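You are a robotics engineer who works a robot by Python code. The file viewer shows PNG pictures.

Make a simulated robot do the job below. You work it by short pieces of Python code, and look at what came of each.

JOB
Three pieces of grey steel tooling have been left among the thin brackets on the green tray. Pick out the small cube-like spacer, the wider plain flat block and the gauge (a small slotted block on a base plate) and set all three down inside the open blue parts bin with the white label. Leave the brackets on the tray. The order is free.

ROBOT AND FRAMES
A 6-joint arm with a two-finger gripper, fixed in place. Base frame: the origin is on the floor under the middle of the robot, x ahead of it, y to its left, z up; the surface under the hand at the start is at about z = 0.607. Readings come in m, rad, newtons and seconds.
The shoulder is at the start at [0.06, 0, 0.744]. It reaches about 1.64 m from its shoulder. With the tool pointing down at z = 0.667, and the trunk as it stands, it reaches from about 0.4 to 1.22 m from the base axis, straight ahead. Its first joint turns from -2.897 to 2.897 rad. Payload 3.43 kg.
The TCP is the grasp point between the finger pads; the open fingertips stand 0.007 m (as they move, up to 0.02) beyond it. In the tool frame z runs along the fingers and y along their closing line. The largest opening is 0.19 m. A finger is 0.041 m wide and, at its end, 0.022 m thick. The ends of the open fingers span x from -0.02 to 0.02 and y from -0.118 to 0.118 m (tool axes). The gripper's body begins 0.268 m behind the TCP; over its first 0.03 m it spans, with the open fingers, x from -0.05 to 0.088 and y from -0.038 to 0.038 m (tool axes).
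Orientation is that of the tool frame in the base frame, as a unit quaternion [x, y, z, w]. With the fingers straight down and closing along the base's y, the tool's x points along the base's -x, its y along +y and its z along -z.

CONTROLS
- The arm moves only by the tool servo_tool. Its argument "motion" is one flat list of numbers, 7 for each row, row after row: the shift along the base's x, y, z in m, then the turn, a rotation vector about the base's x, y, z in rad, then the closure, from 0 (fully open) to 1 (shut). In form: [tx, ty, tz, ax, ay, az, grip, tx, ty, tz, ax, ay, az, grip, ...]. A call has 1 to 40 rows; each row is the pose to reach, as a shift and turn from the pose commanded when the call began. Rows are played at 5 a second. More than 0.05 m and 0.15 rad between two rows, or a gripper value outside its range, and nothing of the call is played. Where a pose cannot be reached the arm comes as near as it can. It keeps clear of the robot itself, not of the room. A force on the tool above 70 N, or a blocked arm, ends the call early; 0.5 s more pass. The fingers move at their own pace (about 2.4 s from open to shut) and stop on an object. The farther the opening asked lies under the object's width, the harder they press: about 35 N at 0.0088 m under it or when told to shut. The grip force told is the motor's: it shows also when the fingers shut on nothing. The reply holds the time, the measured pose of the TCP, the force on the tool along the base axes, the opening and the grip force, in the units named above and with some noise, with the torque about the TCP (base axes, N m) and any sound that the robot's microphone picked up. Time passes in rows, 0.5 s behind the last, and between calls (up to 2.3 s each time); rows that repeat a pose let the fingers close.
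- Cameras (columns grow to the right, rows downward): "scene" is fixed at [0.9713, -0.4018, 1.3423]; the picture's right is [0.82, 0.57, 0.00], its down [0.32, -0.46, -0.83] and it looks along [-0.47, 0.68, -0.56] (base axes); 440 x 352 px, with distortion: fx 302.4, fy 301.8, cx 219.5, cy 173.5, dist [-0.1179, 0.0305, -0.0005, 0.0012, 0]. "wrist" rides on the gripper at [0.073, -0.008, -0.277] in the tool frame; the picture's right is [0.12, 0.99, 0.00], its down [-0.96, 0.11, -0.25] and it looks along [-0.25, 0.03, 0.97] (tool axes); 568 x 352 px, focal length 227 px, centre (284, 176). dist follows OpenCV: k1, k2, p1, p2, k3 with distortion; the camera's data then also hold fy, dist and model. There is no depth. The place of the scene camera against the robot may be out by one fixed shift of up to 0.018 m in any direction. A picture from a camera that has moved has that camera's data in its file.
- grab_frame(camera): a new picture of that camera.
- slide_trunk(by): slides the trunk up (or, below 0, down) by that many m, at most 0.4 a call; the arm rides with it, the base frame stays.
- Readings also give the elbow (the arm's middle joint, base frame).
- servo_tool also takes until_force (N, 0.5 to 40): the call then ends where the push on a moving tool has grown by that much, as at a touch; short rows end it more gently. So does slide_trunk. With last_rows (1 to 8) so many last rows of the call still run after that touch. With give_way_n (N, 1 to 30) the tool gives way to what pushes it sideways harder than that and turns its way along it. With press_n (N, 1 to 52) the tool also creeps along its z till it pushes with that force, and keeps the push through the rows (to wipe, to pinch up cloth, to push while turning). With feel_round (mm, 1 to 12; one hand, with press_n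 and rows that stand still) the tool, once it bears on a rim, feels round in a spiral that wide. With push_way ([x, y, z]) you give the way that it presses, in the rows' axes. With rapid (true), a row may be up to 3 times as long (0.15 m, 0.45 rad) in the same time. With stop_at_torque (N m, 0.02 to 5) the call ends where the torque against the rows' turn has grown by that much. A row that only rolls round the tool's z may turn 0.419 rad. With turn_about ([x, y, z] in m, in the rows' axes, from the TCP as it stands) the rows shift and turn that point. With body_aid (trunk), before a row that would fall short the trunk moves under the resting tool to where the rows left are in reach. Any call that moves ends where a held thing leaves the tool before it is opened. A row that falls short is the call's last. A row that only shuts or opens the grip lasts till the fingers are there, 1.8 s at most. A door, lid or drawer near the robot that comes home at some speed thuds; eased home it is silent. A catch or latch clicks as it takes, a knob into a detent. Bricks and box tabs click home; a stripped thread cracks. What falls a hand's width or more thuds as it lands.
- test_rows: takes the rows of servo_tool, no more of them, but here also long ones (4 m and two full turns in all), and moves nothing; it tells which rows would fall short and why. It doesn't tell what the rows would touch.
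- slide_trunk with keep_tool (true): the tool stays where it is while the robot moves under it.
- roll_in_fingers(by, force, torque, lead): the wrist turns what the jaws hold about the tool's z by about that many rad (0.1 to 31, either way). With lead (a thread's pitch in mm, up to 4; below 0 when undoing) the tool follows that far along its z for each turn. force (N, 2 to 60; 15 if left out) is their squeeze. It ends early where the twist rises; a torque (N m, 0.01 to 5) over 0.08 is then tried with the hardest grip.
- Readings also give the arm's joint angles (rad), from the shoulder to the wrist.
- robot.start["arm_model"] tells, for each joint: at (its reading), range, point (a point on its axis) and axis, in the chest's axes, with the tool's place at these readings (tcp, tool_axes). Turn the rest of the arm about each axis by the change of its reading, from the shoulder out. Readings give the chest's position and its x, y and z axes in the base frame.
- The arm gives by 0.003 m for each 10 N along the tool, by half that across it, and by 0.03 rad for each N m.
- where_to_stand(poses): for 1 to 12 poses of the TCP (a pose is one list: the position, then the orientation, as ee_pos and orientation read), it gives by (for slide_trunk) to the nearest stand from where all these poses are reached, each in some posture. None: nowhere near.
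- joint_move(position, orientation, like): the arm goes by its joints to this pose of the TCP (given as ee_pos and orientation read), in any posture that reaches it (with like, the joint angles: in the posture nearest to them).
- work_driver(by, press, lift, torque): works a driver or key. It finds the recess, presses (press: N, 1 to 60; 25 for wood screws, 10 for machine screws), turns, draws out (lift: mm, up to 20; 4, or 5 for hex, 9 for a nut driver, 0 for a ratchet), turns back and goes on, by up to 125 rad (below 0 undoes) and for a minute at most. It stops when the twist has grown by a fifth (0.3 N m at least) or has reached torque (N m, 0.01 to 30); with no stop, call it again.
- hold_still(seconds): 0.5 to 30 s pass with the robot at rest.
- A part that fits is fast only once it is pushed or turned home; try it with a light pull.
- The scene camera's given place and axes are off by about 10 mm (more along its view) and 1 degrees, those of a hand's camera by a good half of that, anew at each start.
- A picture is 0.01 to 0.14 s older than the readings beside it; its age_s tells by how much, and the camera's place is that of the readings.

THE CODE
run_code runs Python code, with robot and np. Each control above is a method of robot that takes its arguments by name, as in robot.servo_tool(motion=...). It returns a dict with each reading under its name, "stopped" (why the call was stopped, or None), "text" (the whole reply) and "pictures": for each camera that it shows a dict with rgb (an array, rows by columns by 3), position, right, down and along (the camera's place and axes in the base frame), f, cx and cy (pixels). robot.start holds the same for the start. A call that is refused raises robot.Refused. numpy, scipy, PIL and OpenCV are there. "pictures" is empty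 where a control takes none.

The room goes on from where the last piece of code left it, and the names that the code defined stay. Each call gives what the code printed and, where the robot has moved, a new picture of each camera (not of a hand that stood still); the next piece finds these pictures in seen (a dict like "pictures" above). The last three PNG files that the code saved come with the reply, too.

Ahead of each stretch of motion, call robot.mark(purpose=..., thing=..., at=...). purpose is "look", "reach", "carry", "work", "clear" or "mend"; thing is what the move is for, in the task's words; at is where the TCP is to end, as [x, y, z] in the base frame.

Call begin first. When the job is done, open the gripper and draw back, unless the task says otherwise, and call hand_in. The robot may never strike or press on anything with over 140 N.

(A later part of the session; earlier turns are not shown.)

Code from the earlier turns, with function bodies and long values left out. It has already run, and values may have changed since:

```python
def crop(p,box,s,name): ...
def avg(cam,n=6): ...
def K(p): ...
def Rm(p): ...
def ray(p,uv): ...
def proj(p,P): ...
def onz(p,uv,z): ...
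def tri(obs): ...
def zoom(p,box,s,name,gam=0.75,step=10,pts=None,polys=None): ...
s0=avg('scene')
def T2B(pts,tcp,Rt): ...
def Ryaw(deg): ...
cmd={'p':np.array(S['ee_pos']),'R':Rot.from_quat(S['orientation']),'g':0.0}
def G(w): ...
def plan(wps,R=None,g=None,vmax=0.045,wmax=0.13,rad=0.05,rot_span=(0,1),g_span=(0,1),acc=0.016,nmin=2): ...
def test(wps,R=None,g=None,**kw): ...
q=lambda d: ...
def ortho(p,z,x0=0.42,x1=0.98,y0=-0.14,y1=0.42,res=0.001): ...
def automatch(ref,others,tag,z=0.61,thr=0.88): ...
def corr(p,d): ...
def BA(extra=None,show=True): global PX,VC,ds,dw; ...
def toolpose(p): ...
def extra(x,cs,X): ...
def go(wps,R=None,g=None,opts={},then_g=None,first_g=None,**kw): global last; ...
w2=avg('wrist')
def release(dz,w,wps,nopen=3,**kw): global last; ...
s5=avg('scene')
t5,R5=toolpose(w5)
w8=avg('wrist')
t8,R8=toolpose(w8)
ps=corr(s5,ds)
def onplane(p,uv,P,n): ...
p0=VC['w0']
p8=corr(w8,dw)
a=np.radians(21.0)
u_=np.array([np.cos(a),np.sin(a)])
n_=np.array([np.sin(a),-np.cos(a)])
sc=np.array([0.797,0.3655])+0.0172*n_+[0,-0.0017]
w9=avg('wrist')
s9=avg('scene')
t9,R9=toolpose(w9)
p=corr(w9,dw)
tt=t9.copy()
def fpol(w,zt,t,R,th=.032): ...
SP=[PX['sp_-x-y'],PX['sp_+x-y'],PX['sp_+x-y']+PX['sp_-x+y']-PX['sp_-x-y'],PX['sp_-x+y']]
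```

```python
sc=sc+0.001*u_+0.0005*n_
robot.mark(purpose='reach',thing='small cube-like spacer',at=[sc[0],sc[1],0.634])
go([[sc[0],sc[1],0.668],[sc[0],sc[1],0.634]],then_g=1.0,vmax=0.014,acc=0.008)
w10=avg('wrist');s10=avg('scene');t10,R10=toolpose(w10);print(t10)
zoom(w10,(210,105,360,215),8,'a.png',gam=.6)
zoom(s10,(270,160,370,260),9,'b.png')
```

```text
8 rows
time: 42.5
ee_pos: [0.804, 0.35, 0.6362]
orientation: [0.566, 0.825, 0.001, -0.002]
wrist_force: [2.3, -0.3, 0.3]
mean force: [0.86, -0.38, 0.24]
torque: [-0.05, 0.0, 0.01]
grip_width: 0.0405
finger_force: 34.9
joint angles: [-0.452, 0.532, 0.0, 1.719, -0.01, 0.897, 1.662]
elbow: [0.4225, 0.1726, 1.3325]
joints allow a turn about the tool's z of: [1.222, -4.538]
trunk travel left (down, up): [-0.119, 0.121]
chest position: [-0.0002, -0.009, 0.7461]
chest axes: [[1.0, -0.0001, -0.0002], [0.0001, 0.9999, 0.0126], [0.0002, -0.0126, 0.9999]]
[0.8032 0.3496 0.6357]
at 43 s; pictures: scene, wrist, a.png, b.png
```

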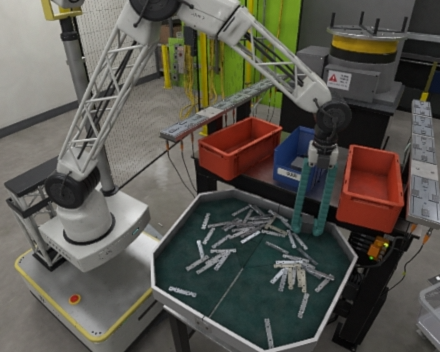

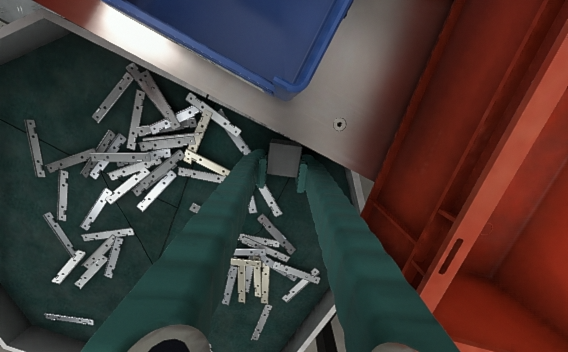

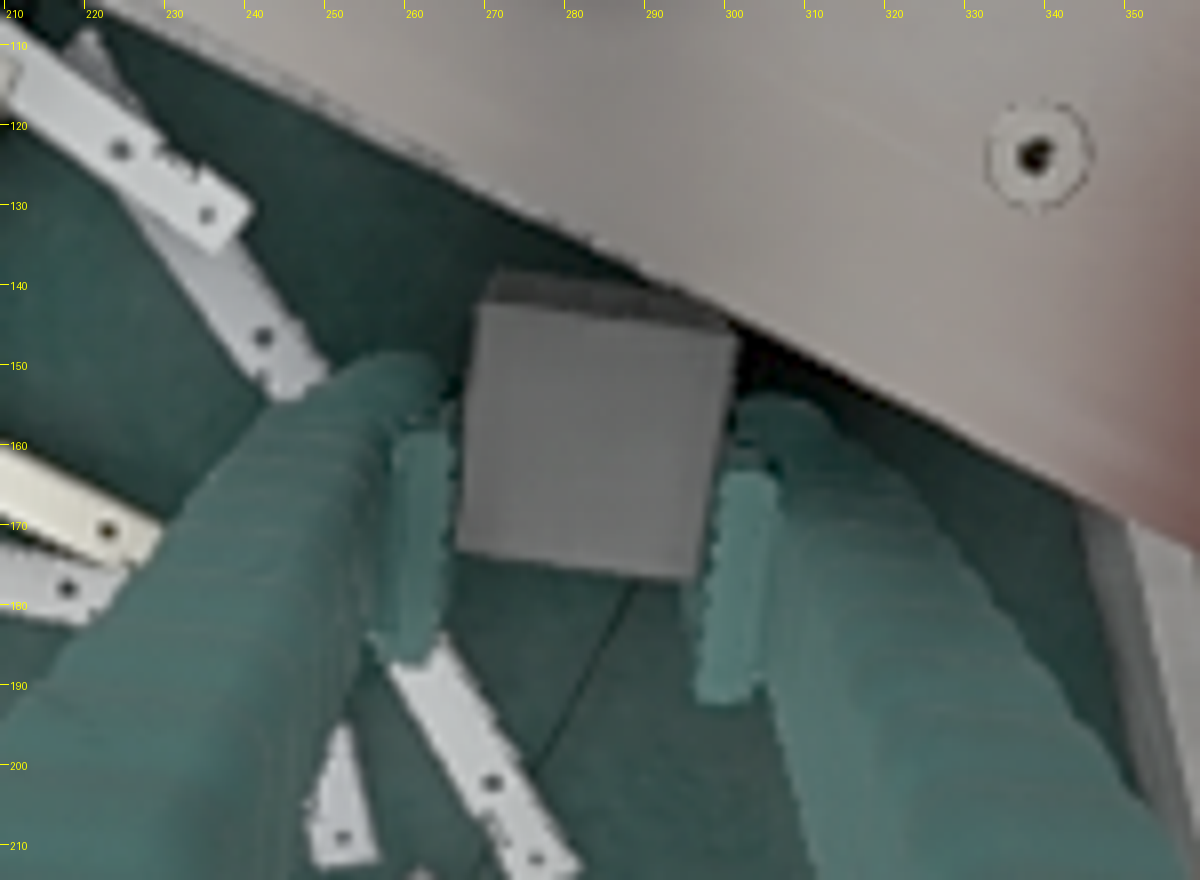

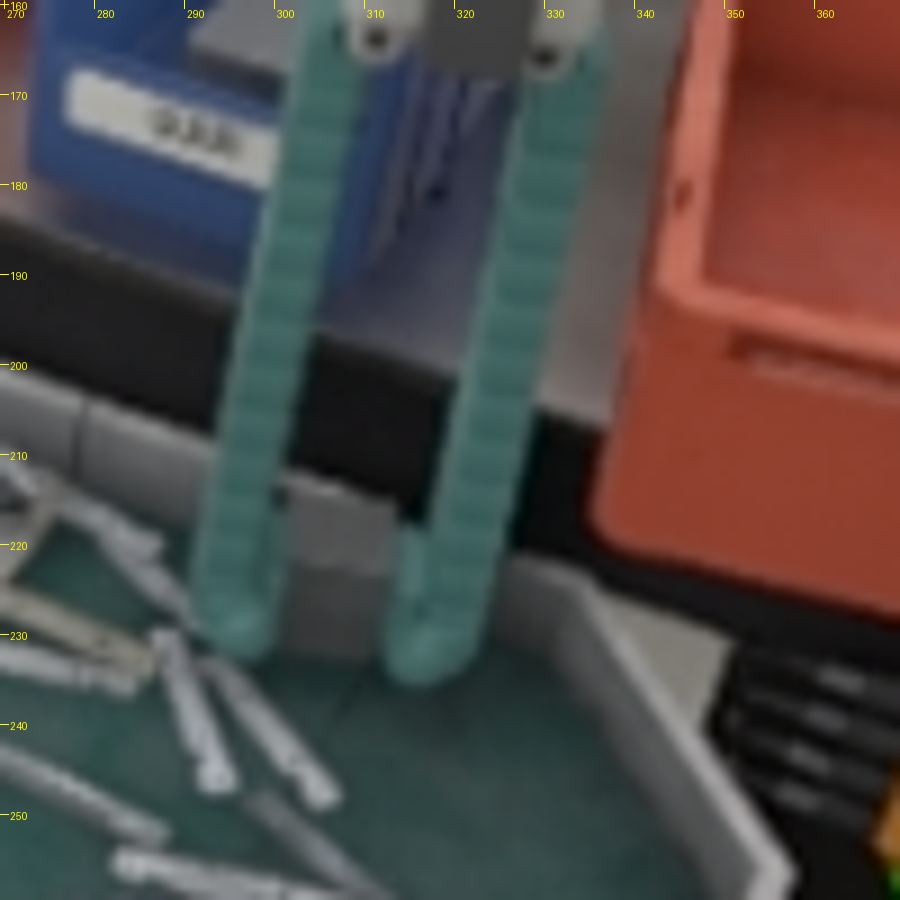

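```python
robot.mark(purpose='carry',thing='small cube-like spacer',at=[0.698,0.455,0.752])
go([[0.795,0.322,0.74],[0.755,0.33,0.905],[0.698,0.462,0.888]],Ryaw(-89.5),rad=[0.05,0.05],rot_span=(0.25,0.95),vmax=0.036,acc=0.009)
w11=avg('wrist');s11=avg('scene');t11,R11=toolpose(w11);print(t11)
zoom(w11,(200,60,370,230),6,'a.png',gam=.65)
zoom(s11,(255,100,355,200),9,'b.png')
```

```text
16 rows
time: 46.1
ee_pos: [0.6978, 0.4641, 0.8894]
orientation: [0.705, 0.71, -0.001, -0.002]
wrist_force: [1.0, 0.1, -6.2]
torque: [-0.12, -0.03, 0.0]
grip_width: 0.0405
finger_force: 34.9
joint angles: [-0.644, 0.36, 0.0, 1.485, -0.009, 1.307, 2.208]
elbow: [0.2946, 0.1763, 1.3911]
joints allow a turn about the tool's z of: [0.698, -5.061]
trunk travel left (down, up): [-0.119, 0.121]
chest position: [-0.0002, -0.0089, 0.7461]
chest axes: [[1.0, -0.0001, -0.0002], [0.0001, 0.9999, 0.0125], [0.0002, -0.0125, 0.9999]]
[0.6961 0.4647 0.8883]
at 46 s; pictures: scene, wrist, a.png, b.png
```

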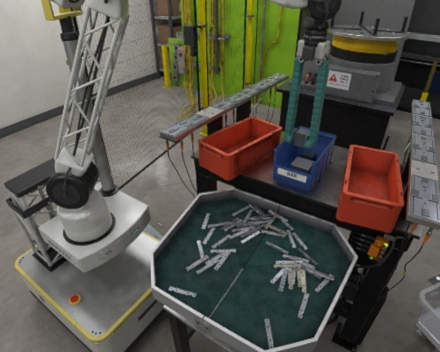

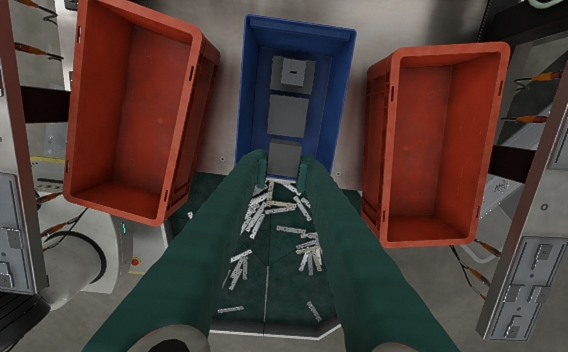

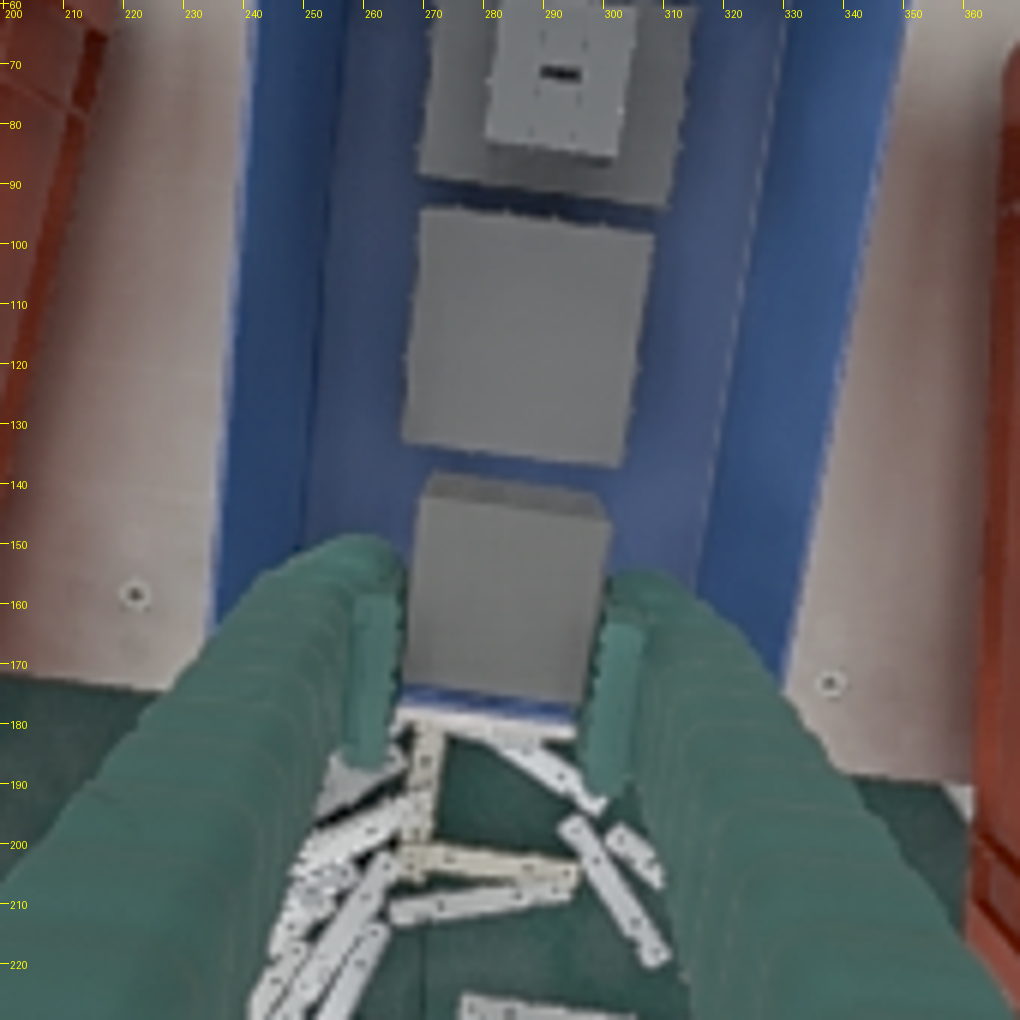

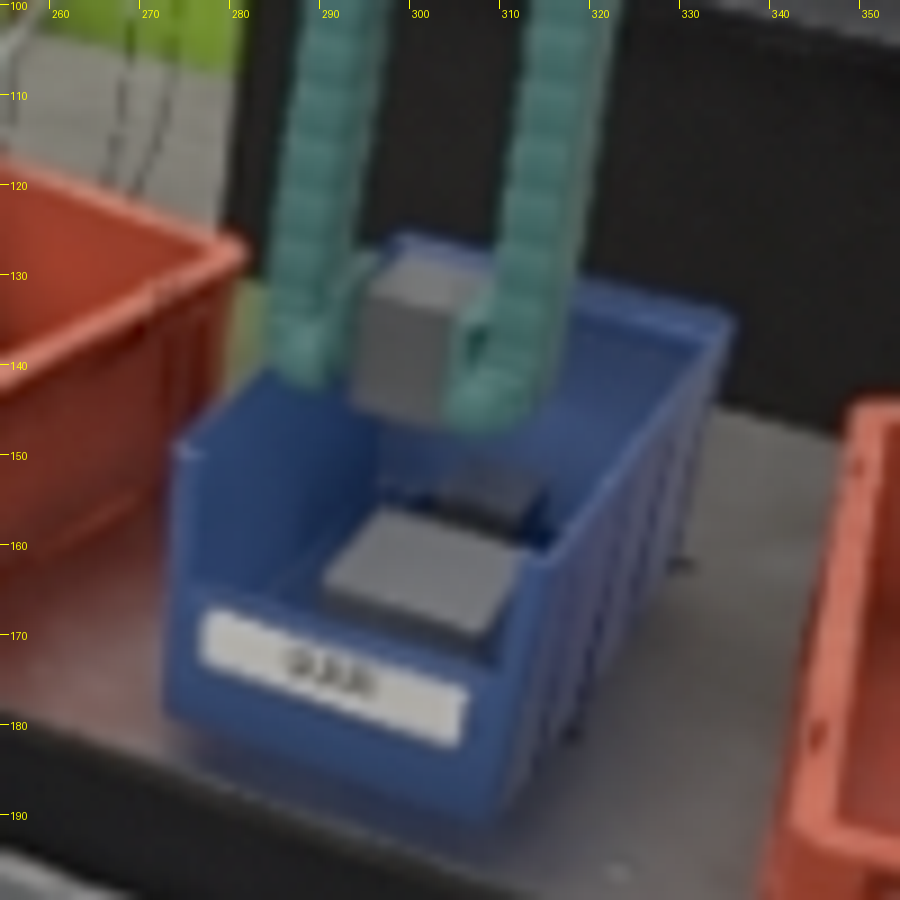

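```python
p=corr(w11,dw)
for nm,uv,z in [('blk front',(266.5,133),.75),('blk front',(303,137.4),.75),('front wall outer',(280,178.5),.778),('sp',(269.3,142),t11[2]+.010),('sp',(301.6,146.3),t11[2]+.010),('sp',(266.5,173),t11[2]+.010),('sp bottom',(271.5,138),t11[2]-.036)]:
    print(nm,onz(p,uv,z))
```

```text
blk front [0.6618 0.5006 0.75  ]
blk front [0.73   0.5013 0.75  ]
front wall outer [0.6968 0.4249 0.778 ]
sp [0.6758 0.5025 0.8983]
sp [0.7156 0.5023 0.8983]
sp [0.6767 0.4633 0.8983]
sp bottom [0.6761 0.503  0.8523]
at 46 s; pictures: none, as the robot has not moved
```

```python
robot.mark(purpose='carry',thing='small cube-like spacer',at=[0.698,0.454,0.751])
go([[0.698,0.454,0.82],[0.698,0.454,0.761]],vmax=0.025,acc=0.009,rad=0.025)
if not last['stopped'] and last['wrist_force'][2]<-3:
    go([[0.698,0.454,0.741]],vmax=0.003,acc=0.01,opts=dict(until_force=5))
```

```text
8 rows
time: 47.9
ee_pos: [0.6982, 0.4567, 0.7643]
orientation: [0.705, 0.71, -0.001, -0.002]
wrist_force: [0.2, 0.2, -6.2]
torque: [-0.12, -0.02, 0.02]
grip_width: 0.0405
finger_force: 34.8
joint angles: [-0.634, 0.405, 0.0, 1.669, -0.009, 1.077, 2.199]
elbow: [0.3219, 0.1899, 1.3752]
joints allow a turn about the tool's z of: [0.698, -5.061]
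trunk travel left (down, up): [-0.119, 0.121]
chest position: [-0.0002, -0.0089, 0.7462]
chest axes: [[1.0, 0.0, -0.0002], [0.0, 0.9999, 0.0125], [0.0002, -0.0125, 0.9999]]
7 rows
time: 49.5
ee_pos: [0.6983, 0.4552, 0.7524]
orientation: [0.705, 0.71, 0.0, -0.003]
wrist_force: [0.0, -0.4, -6.8]
torque: [-0.15, 0.03, 0.02]
grip_width: 0.0401
finger_force: 34.6
joint angles: [-0.634, 0.408, 0.0, 1.684, -0.009, 1.059, 2.199]
elbow: [0.3222, 0.194, 1.3735]
joints allow a turn about the tool's z of: [0.698, -5.061]
trunk travel left (down, up): [-0.119, 0.121]
chest position: [-0.0002, -0.0089, 0.7461]
chest axes: [[1.0, 0.0, -0.0002], [0.0, 0.9999, 0.0125], [0.0002, -0.0125, 0.9999]]
stopped in row 5: the force on the tool changed by as much as was asked; the commanded pose now lies on the row's line, as far along as the tool got
STOPPED stopped in row 5: the force on the tool changed by as much as was asked; the commanded pose now lies on the row's line, as far along as the tool got
at 49 s; pictures: scene, wrist
```

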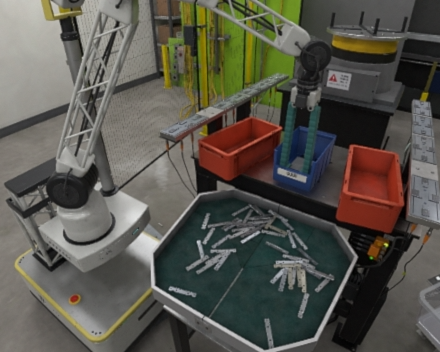

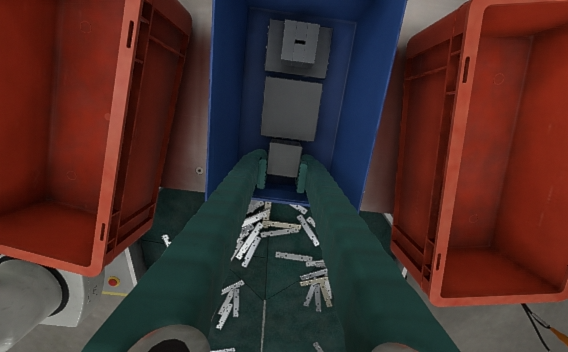

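```python
cmd['p']=np.array([0.698,0.454,0.751])
robot.mark(purpose='clear',thing='small cube-like spacer',at=[0.698,0.454,1.03])
release(-0.002,0.053,[[0.698,0.454,1.03]],g=0.0,g_span=(0.45,1.0),vmax=0.035,acc=0.01)
w12=avg('wrist');s12=avg('scene')
zoom(w12,(200,40,380,220),6,'a.png',gam=.65)
zoom(s12,(140,110,420,352),4,'b.png')
d=np.abs(s12['rgb'].astype(int)-s0['rgb'].astype(int)).clip(0,63)*4
zoom({'rgb':d.astype(np.uint8)},(140,110,420,352),4,'c.png',gam=1)
```

```text
16 rows
time: 53.7
ee_pos: [0.6997, 0.4566, 1.0313]
orientation: [0.703, 0.711, 0.002, 0.002]
wrist_force: [-1.5, -0.4, -1.0]
torque: [-0.08, -0.03, 0.0]
grip_width: 0.1755
finger_force: 0.0
joint angles: [-0.641, 0.342, 0.0, 1.234, -0.01, 1.569, 2.201]
elbow: [0.2882, 0.1683, 1.3943]
joints allow a turn about the tool's z of: [0.698, -5.061]
trunk travel left (down, up): [-0.119, 0.121]
chest position: [-0.0003, -0.0089, 0.7462]
chest axes: [[1.0, 0.0, 0.0], [0.0, 0.9999, 0.0124], [0.0, -0.0124, 0.9999]]
at 54 s; pictures: scene, wrist, a.png, b.png, c.png
```

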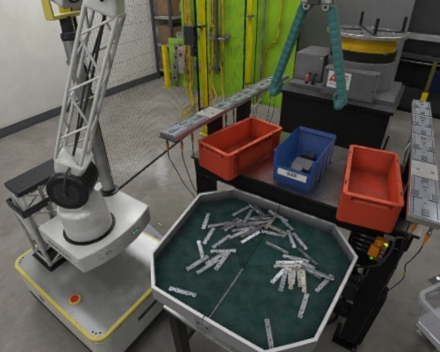

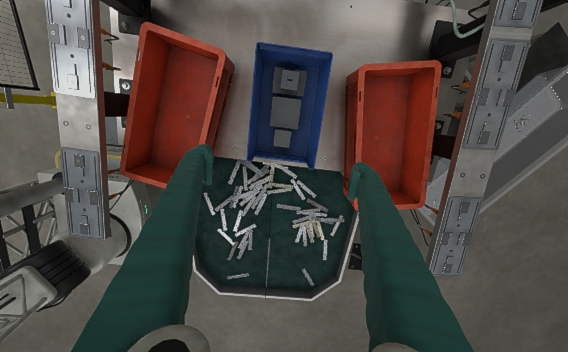

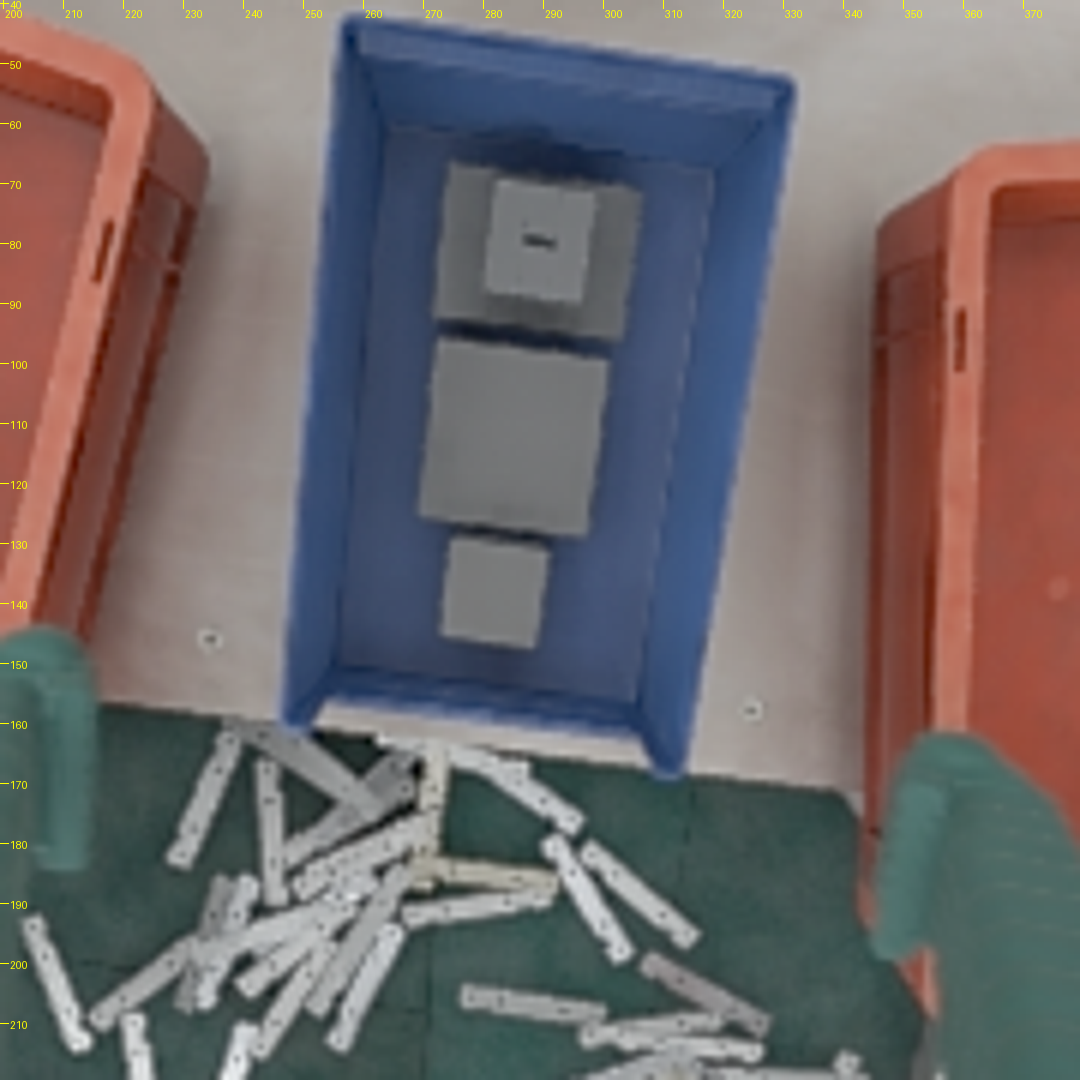

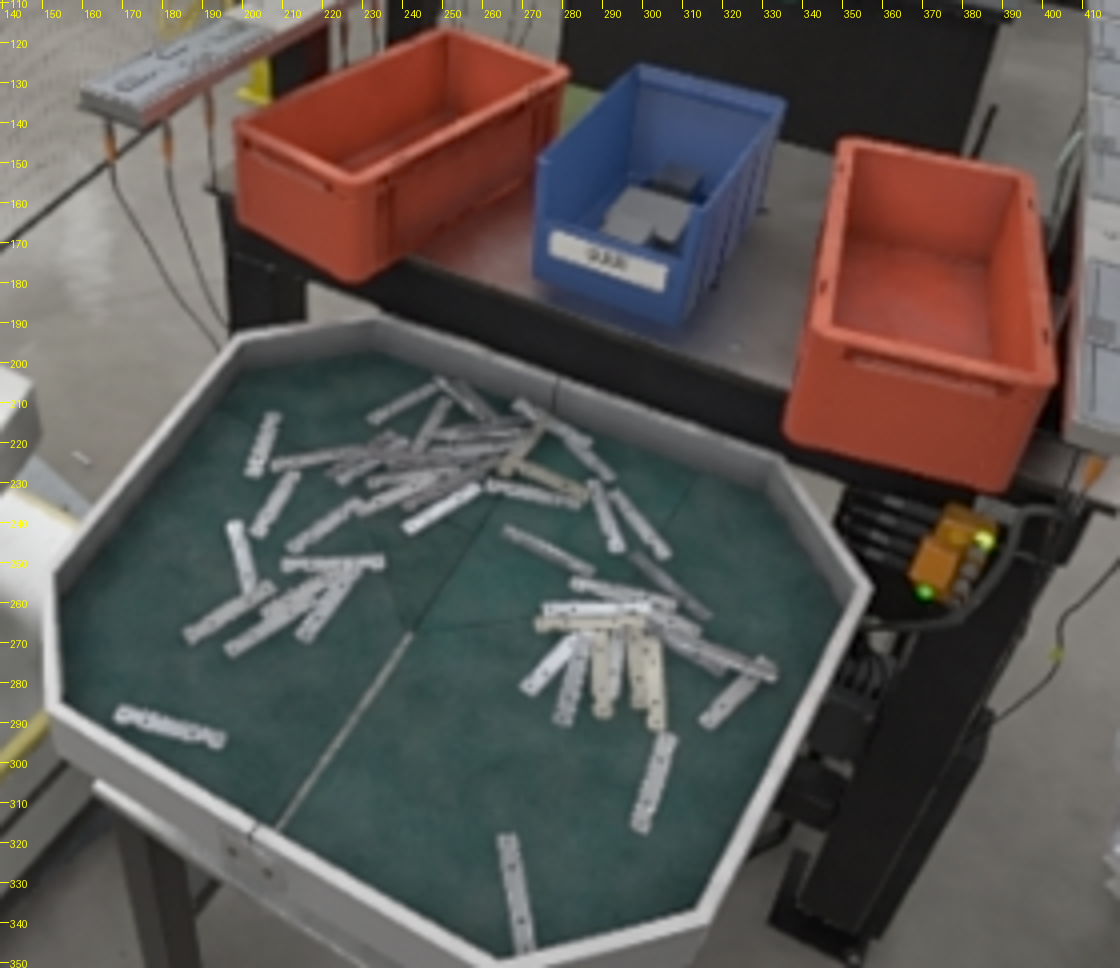

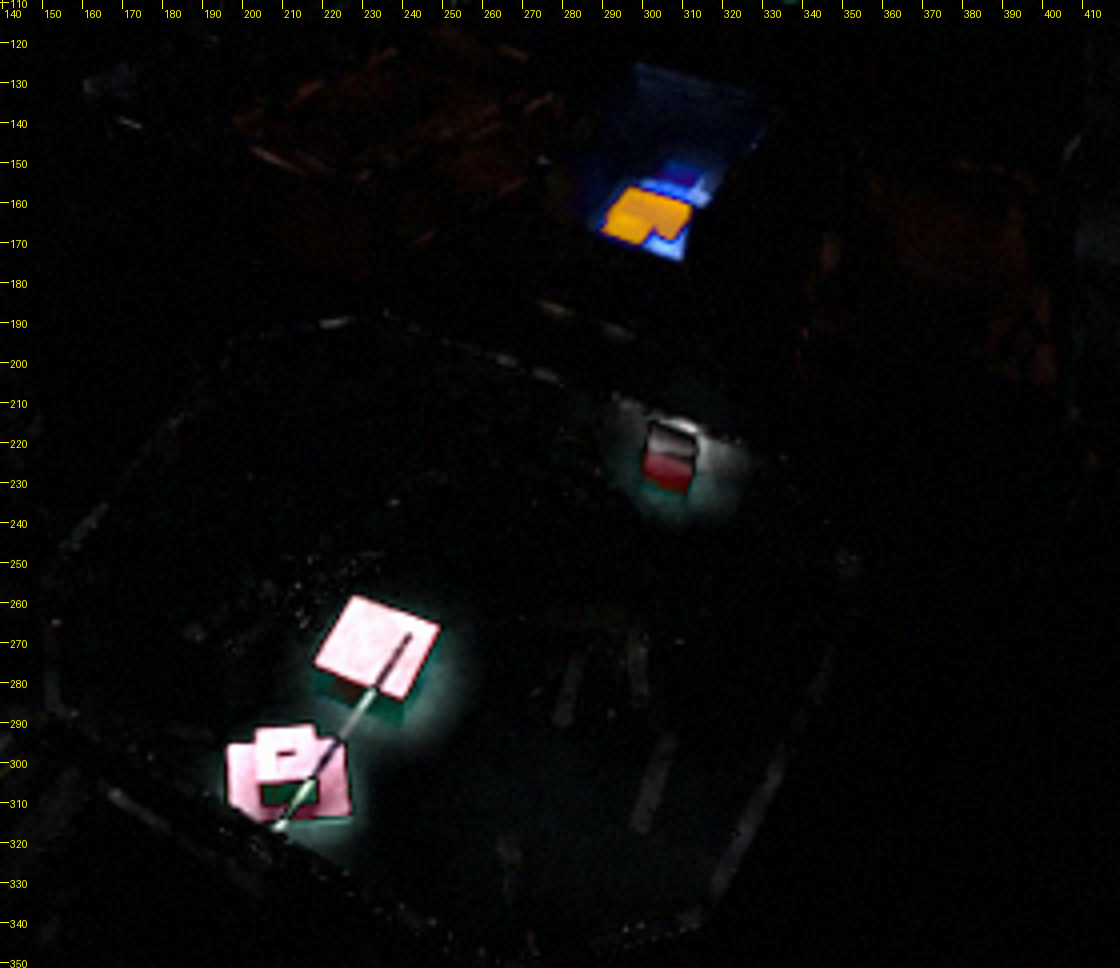

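Request:
hand_in()

```text
Handed in.
```

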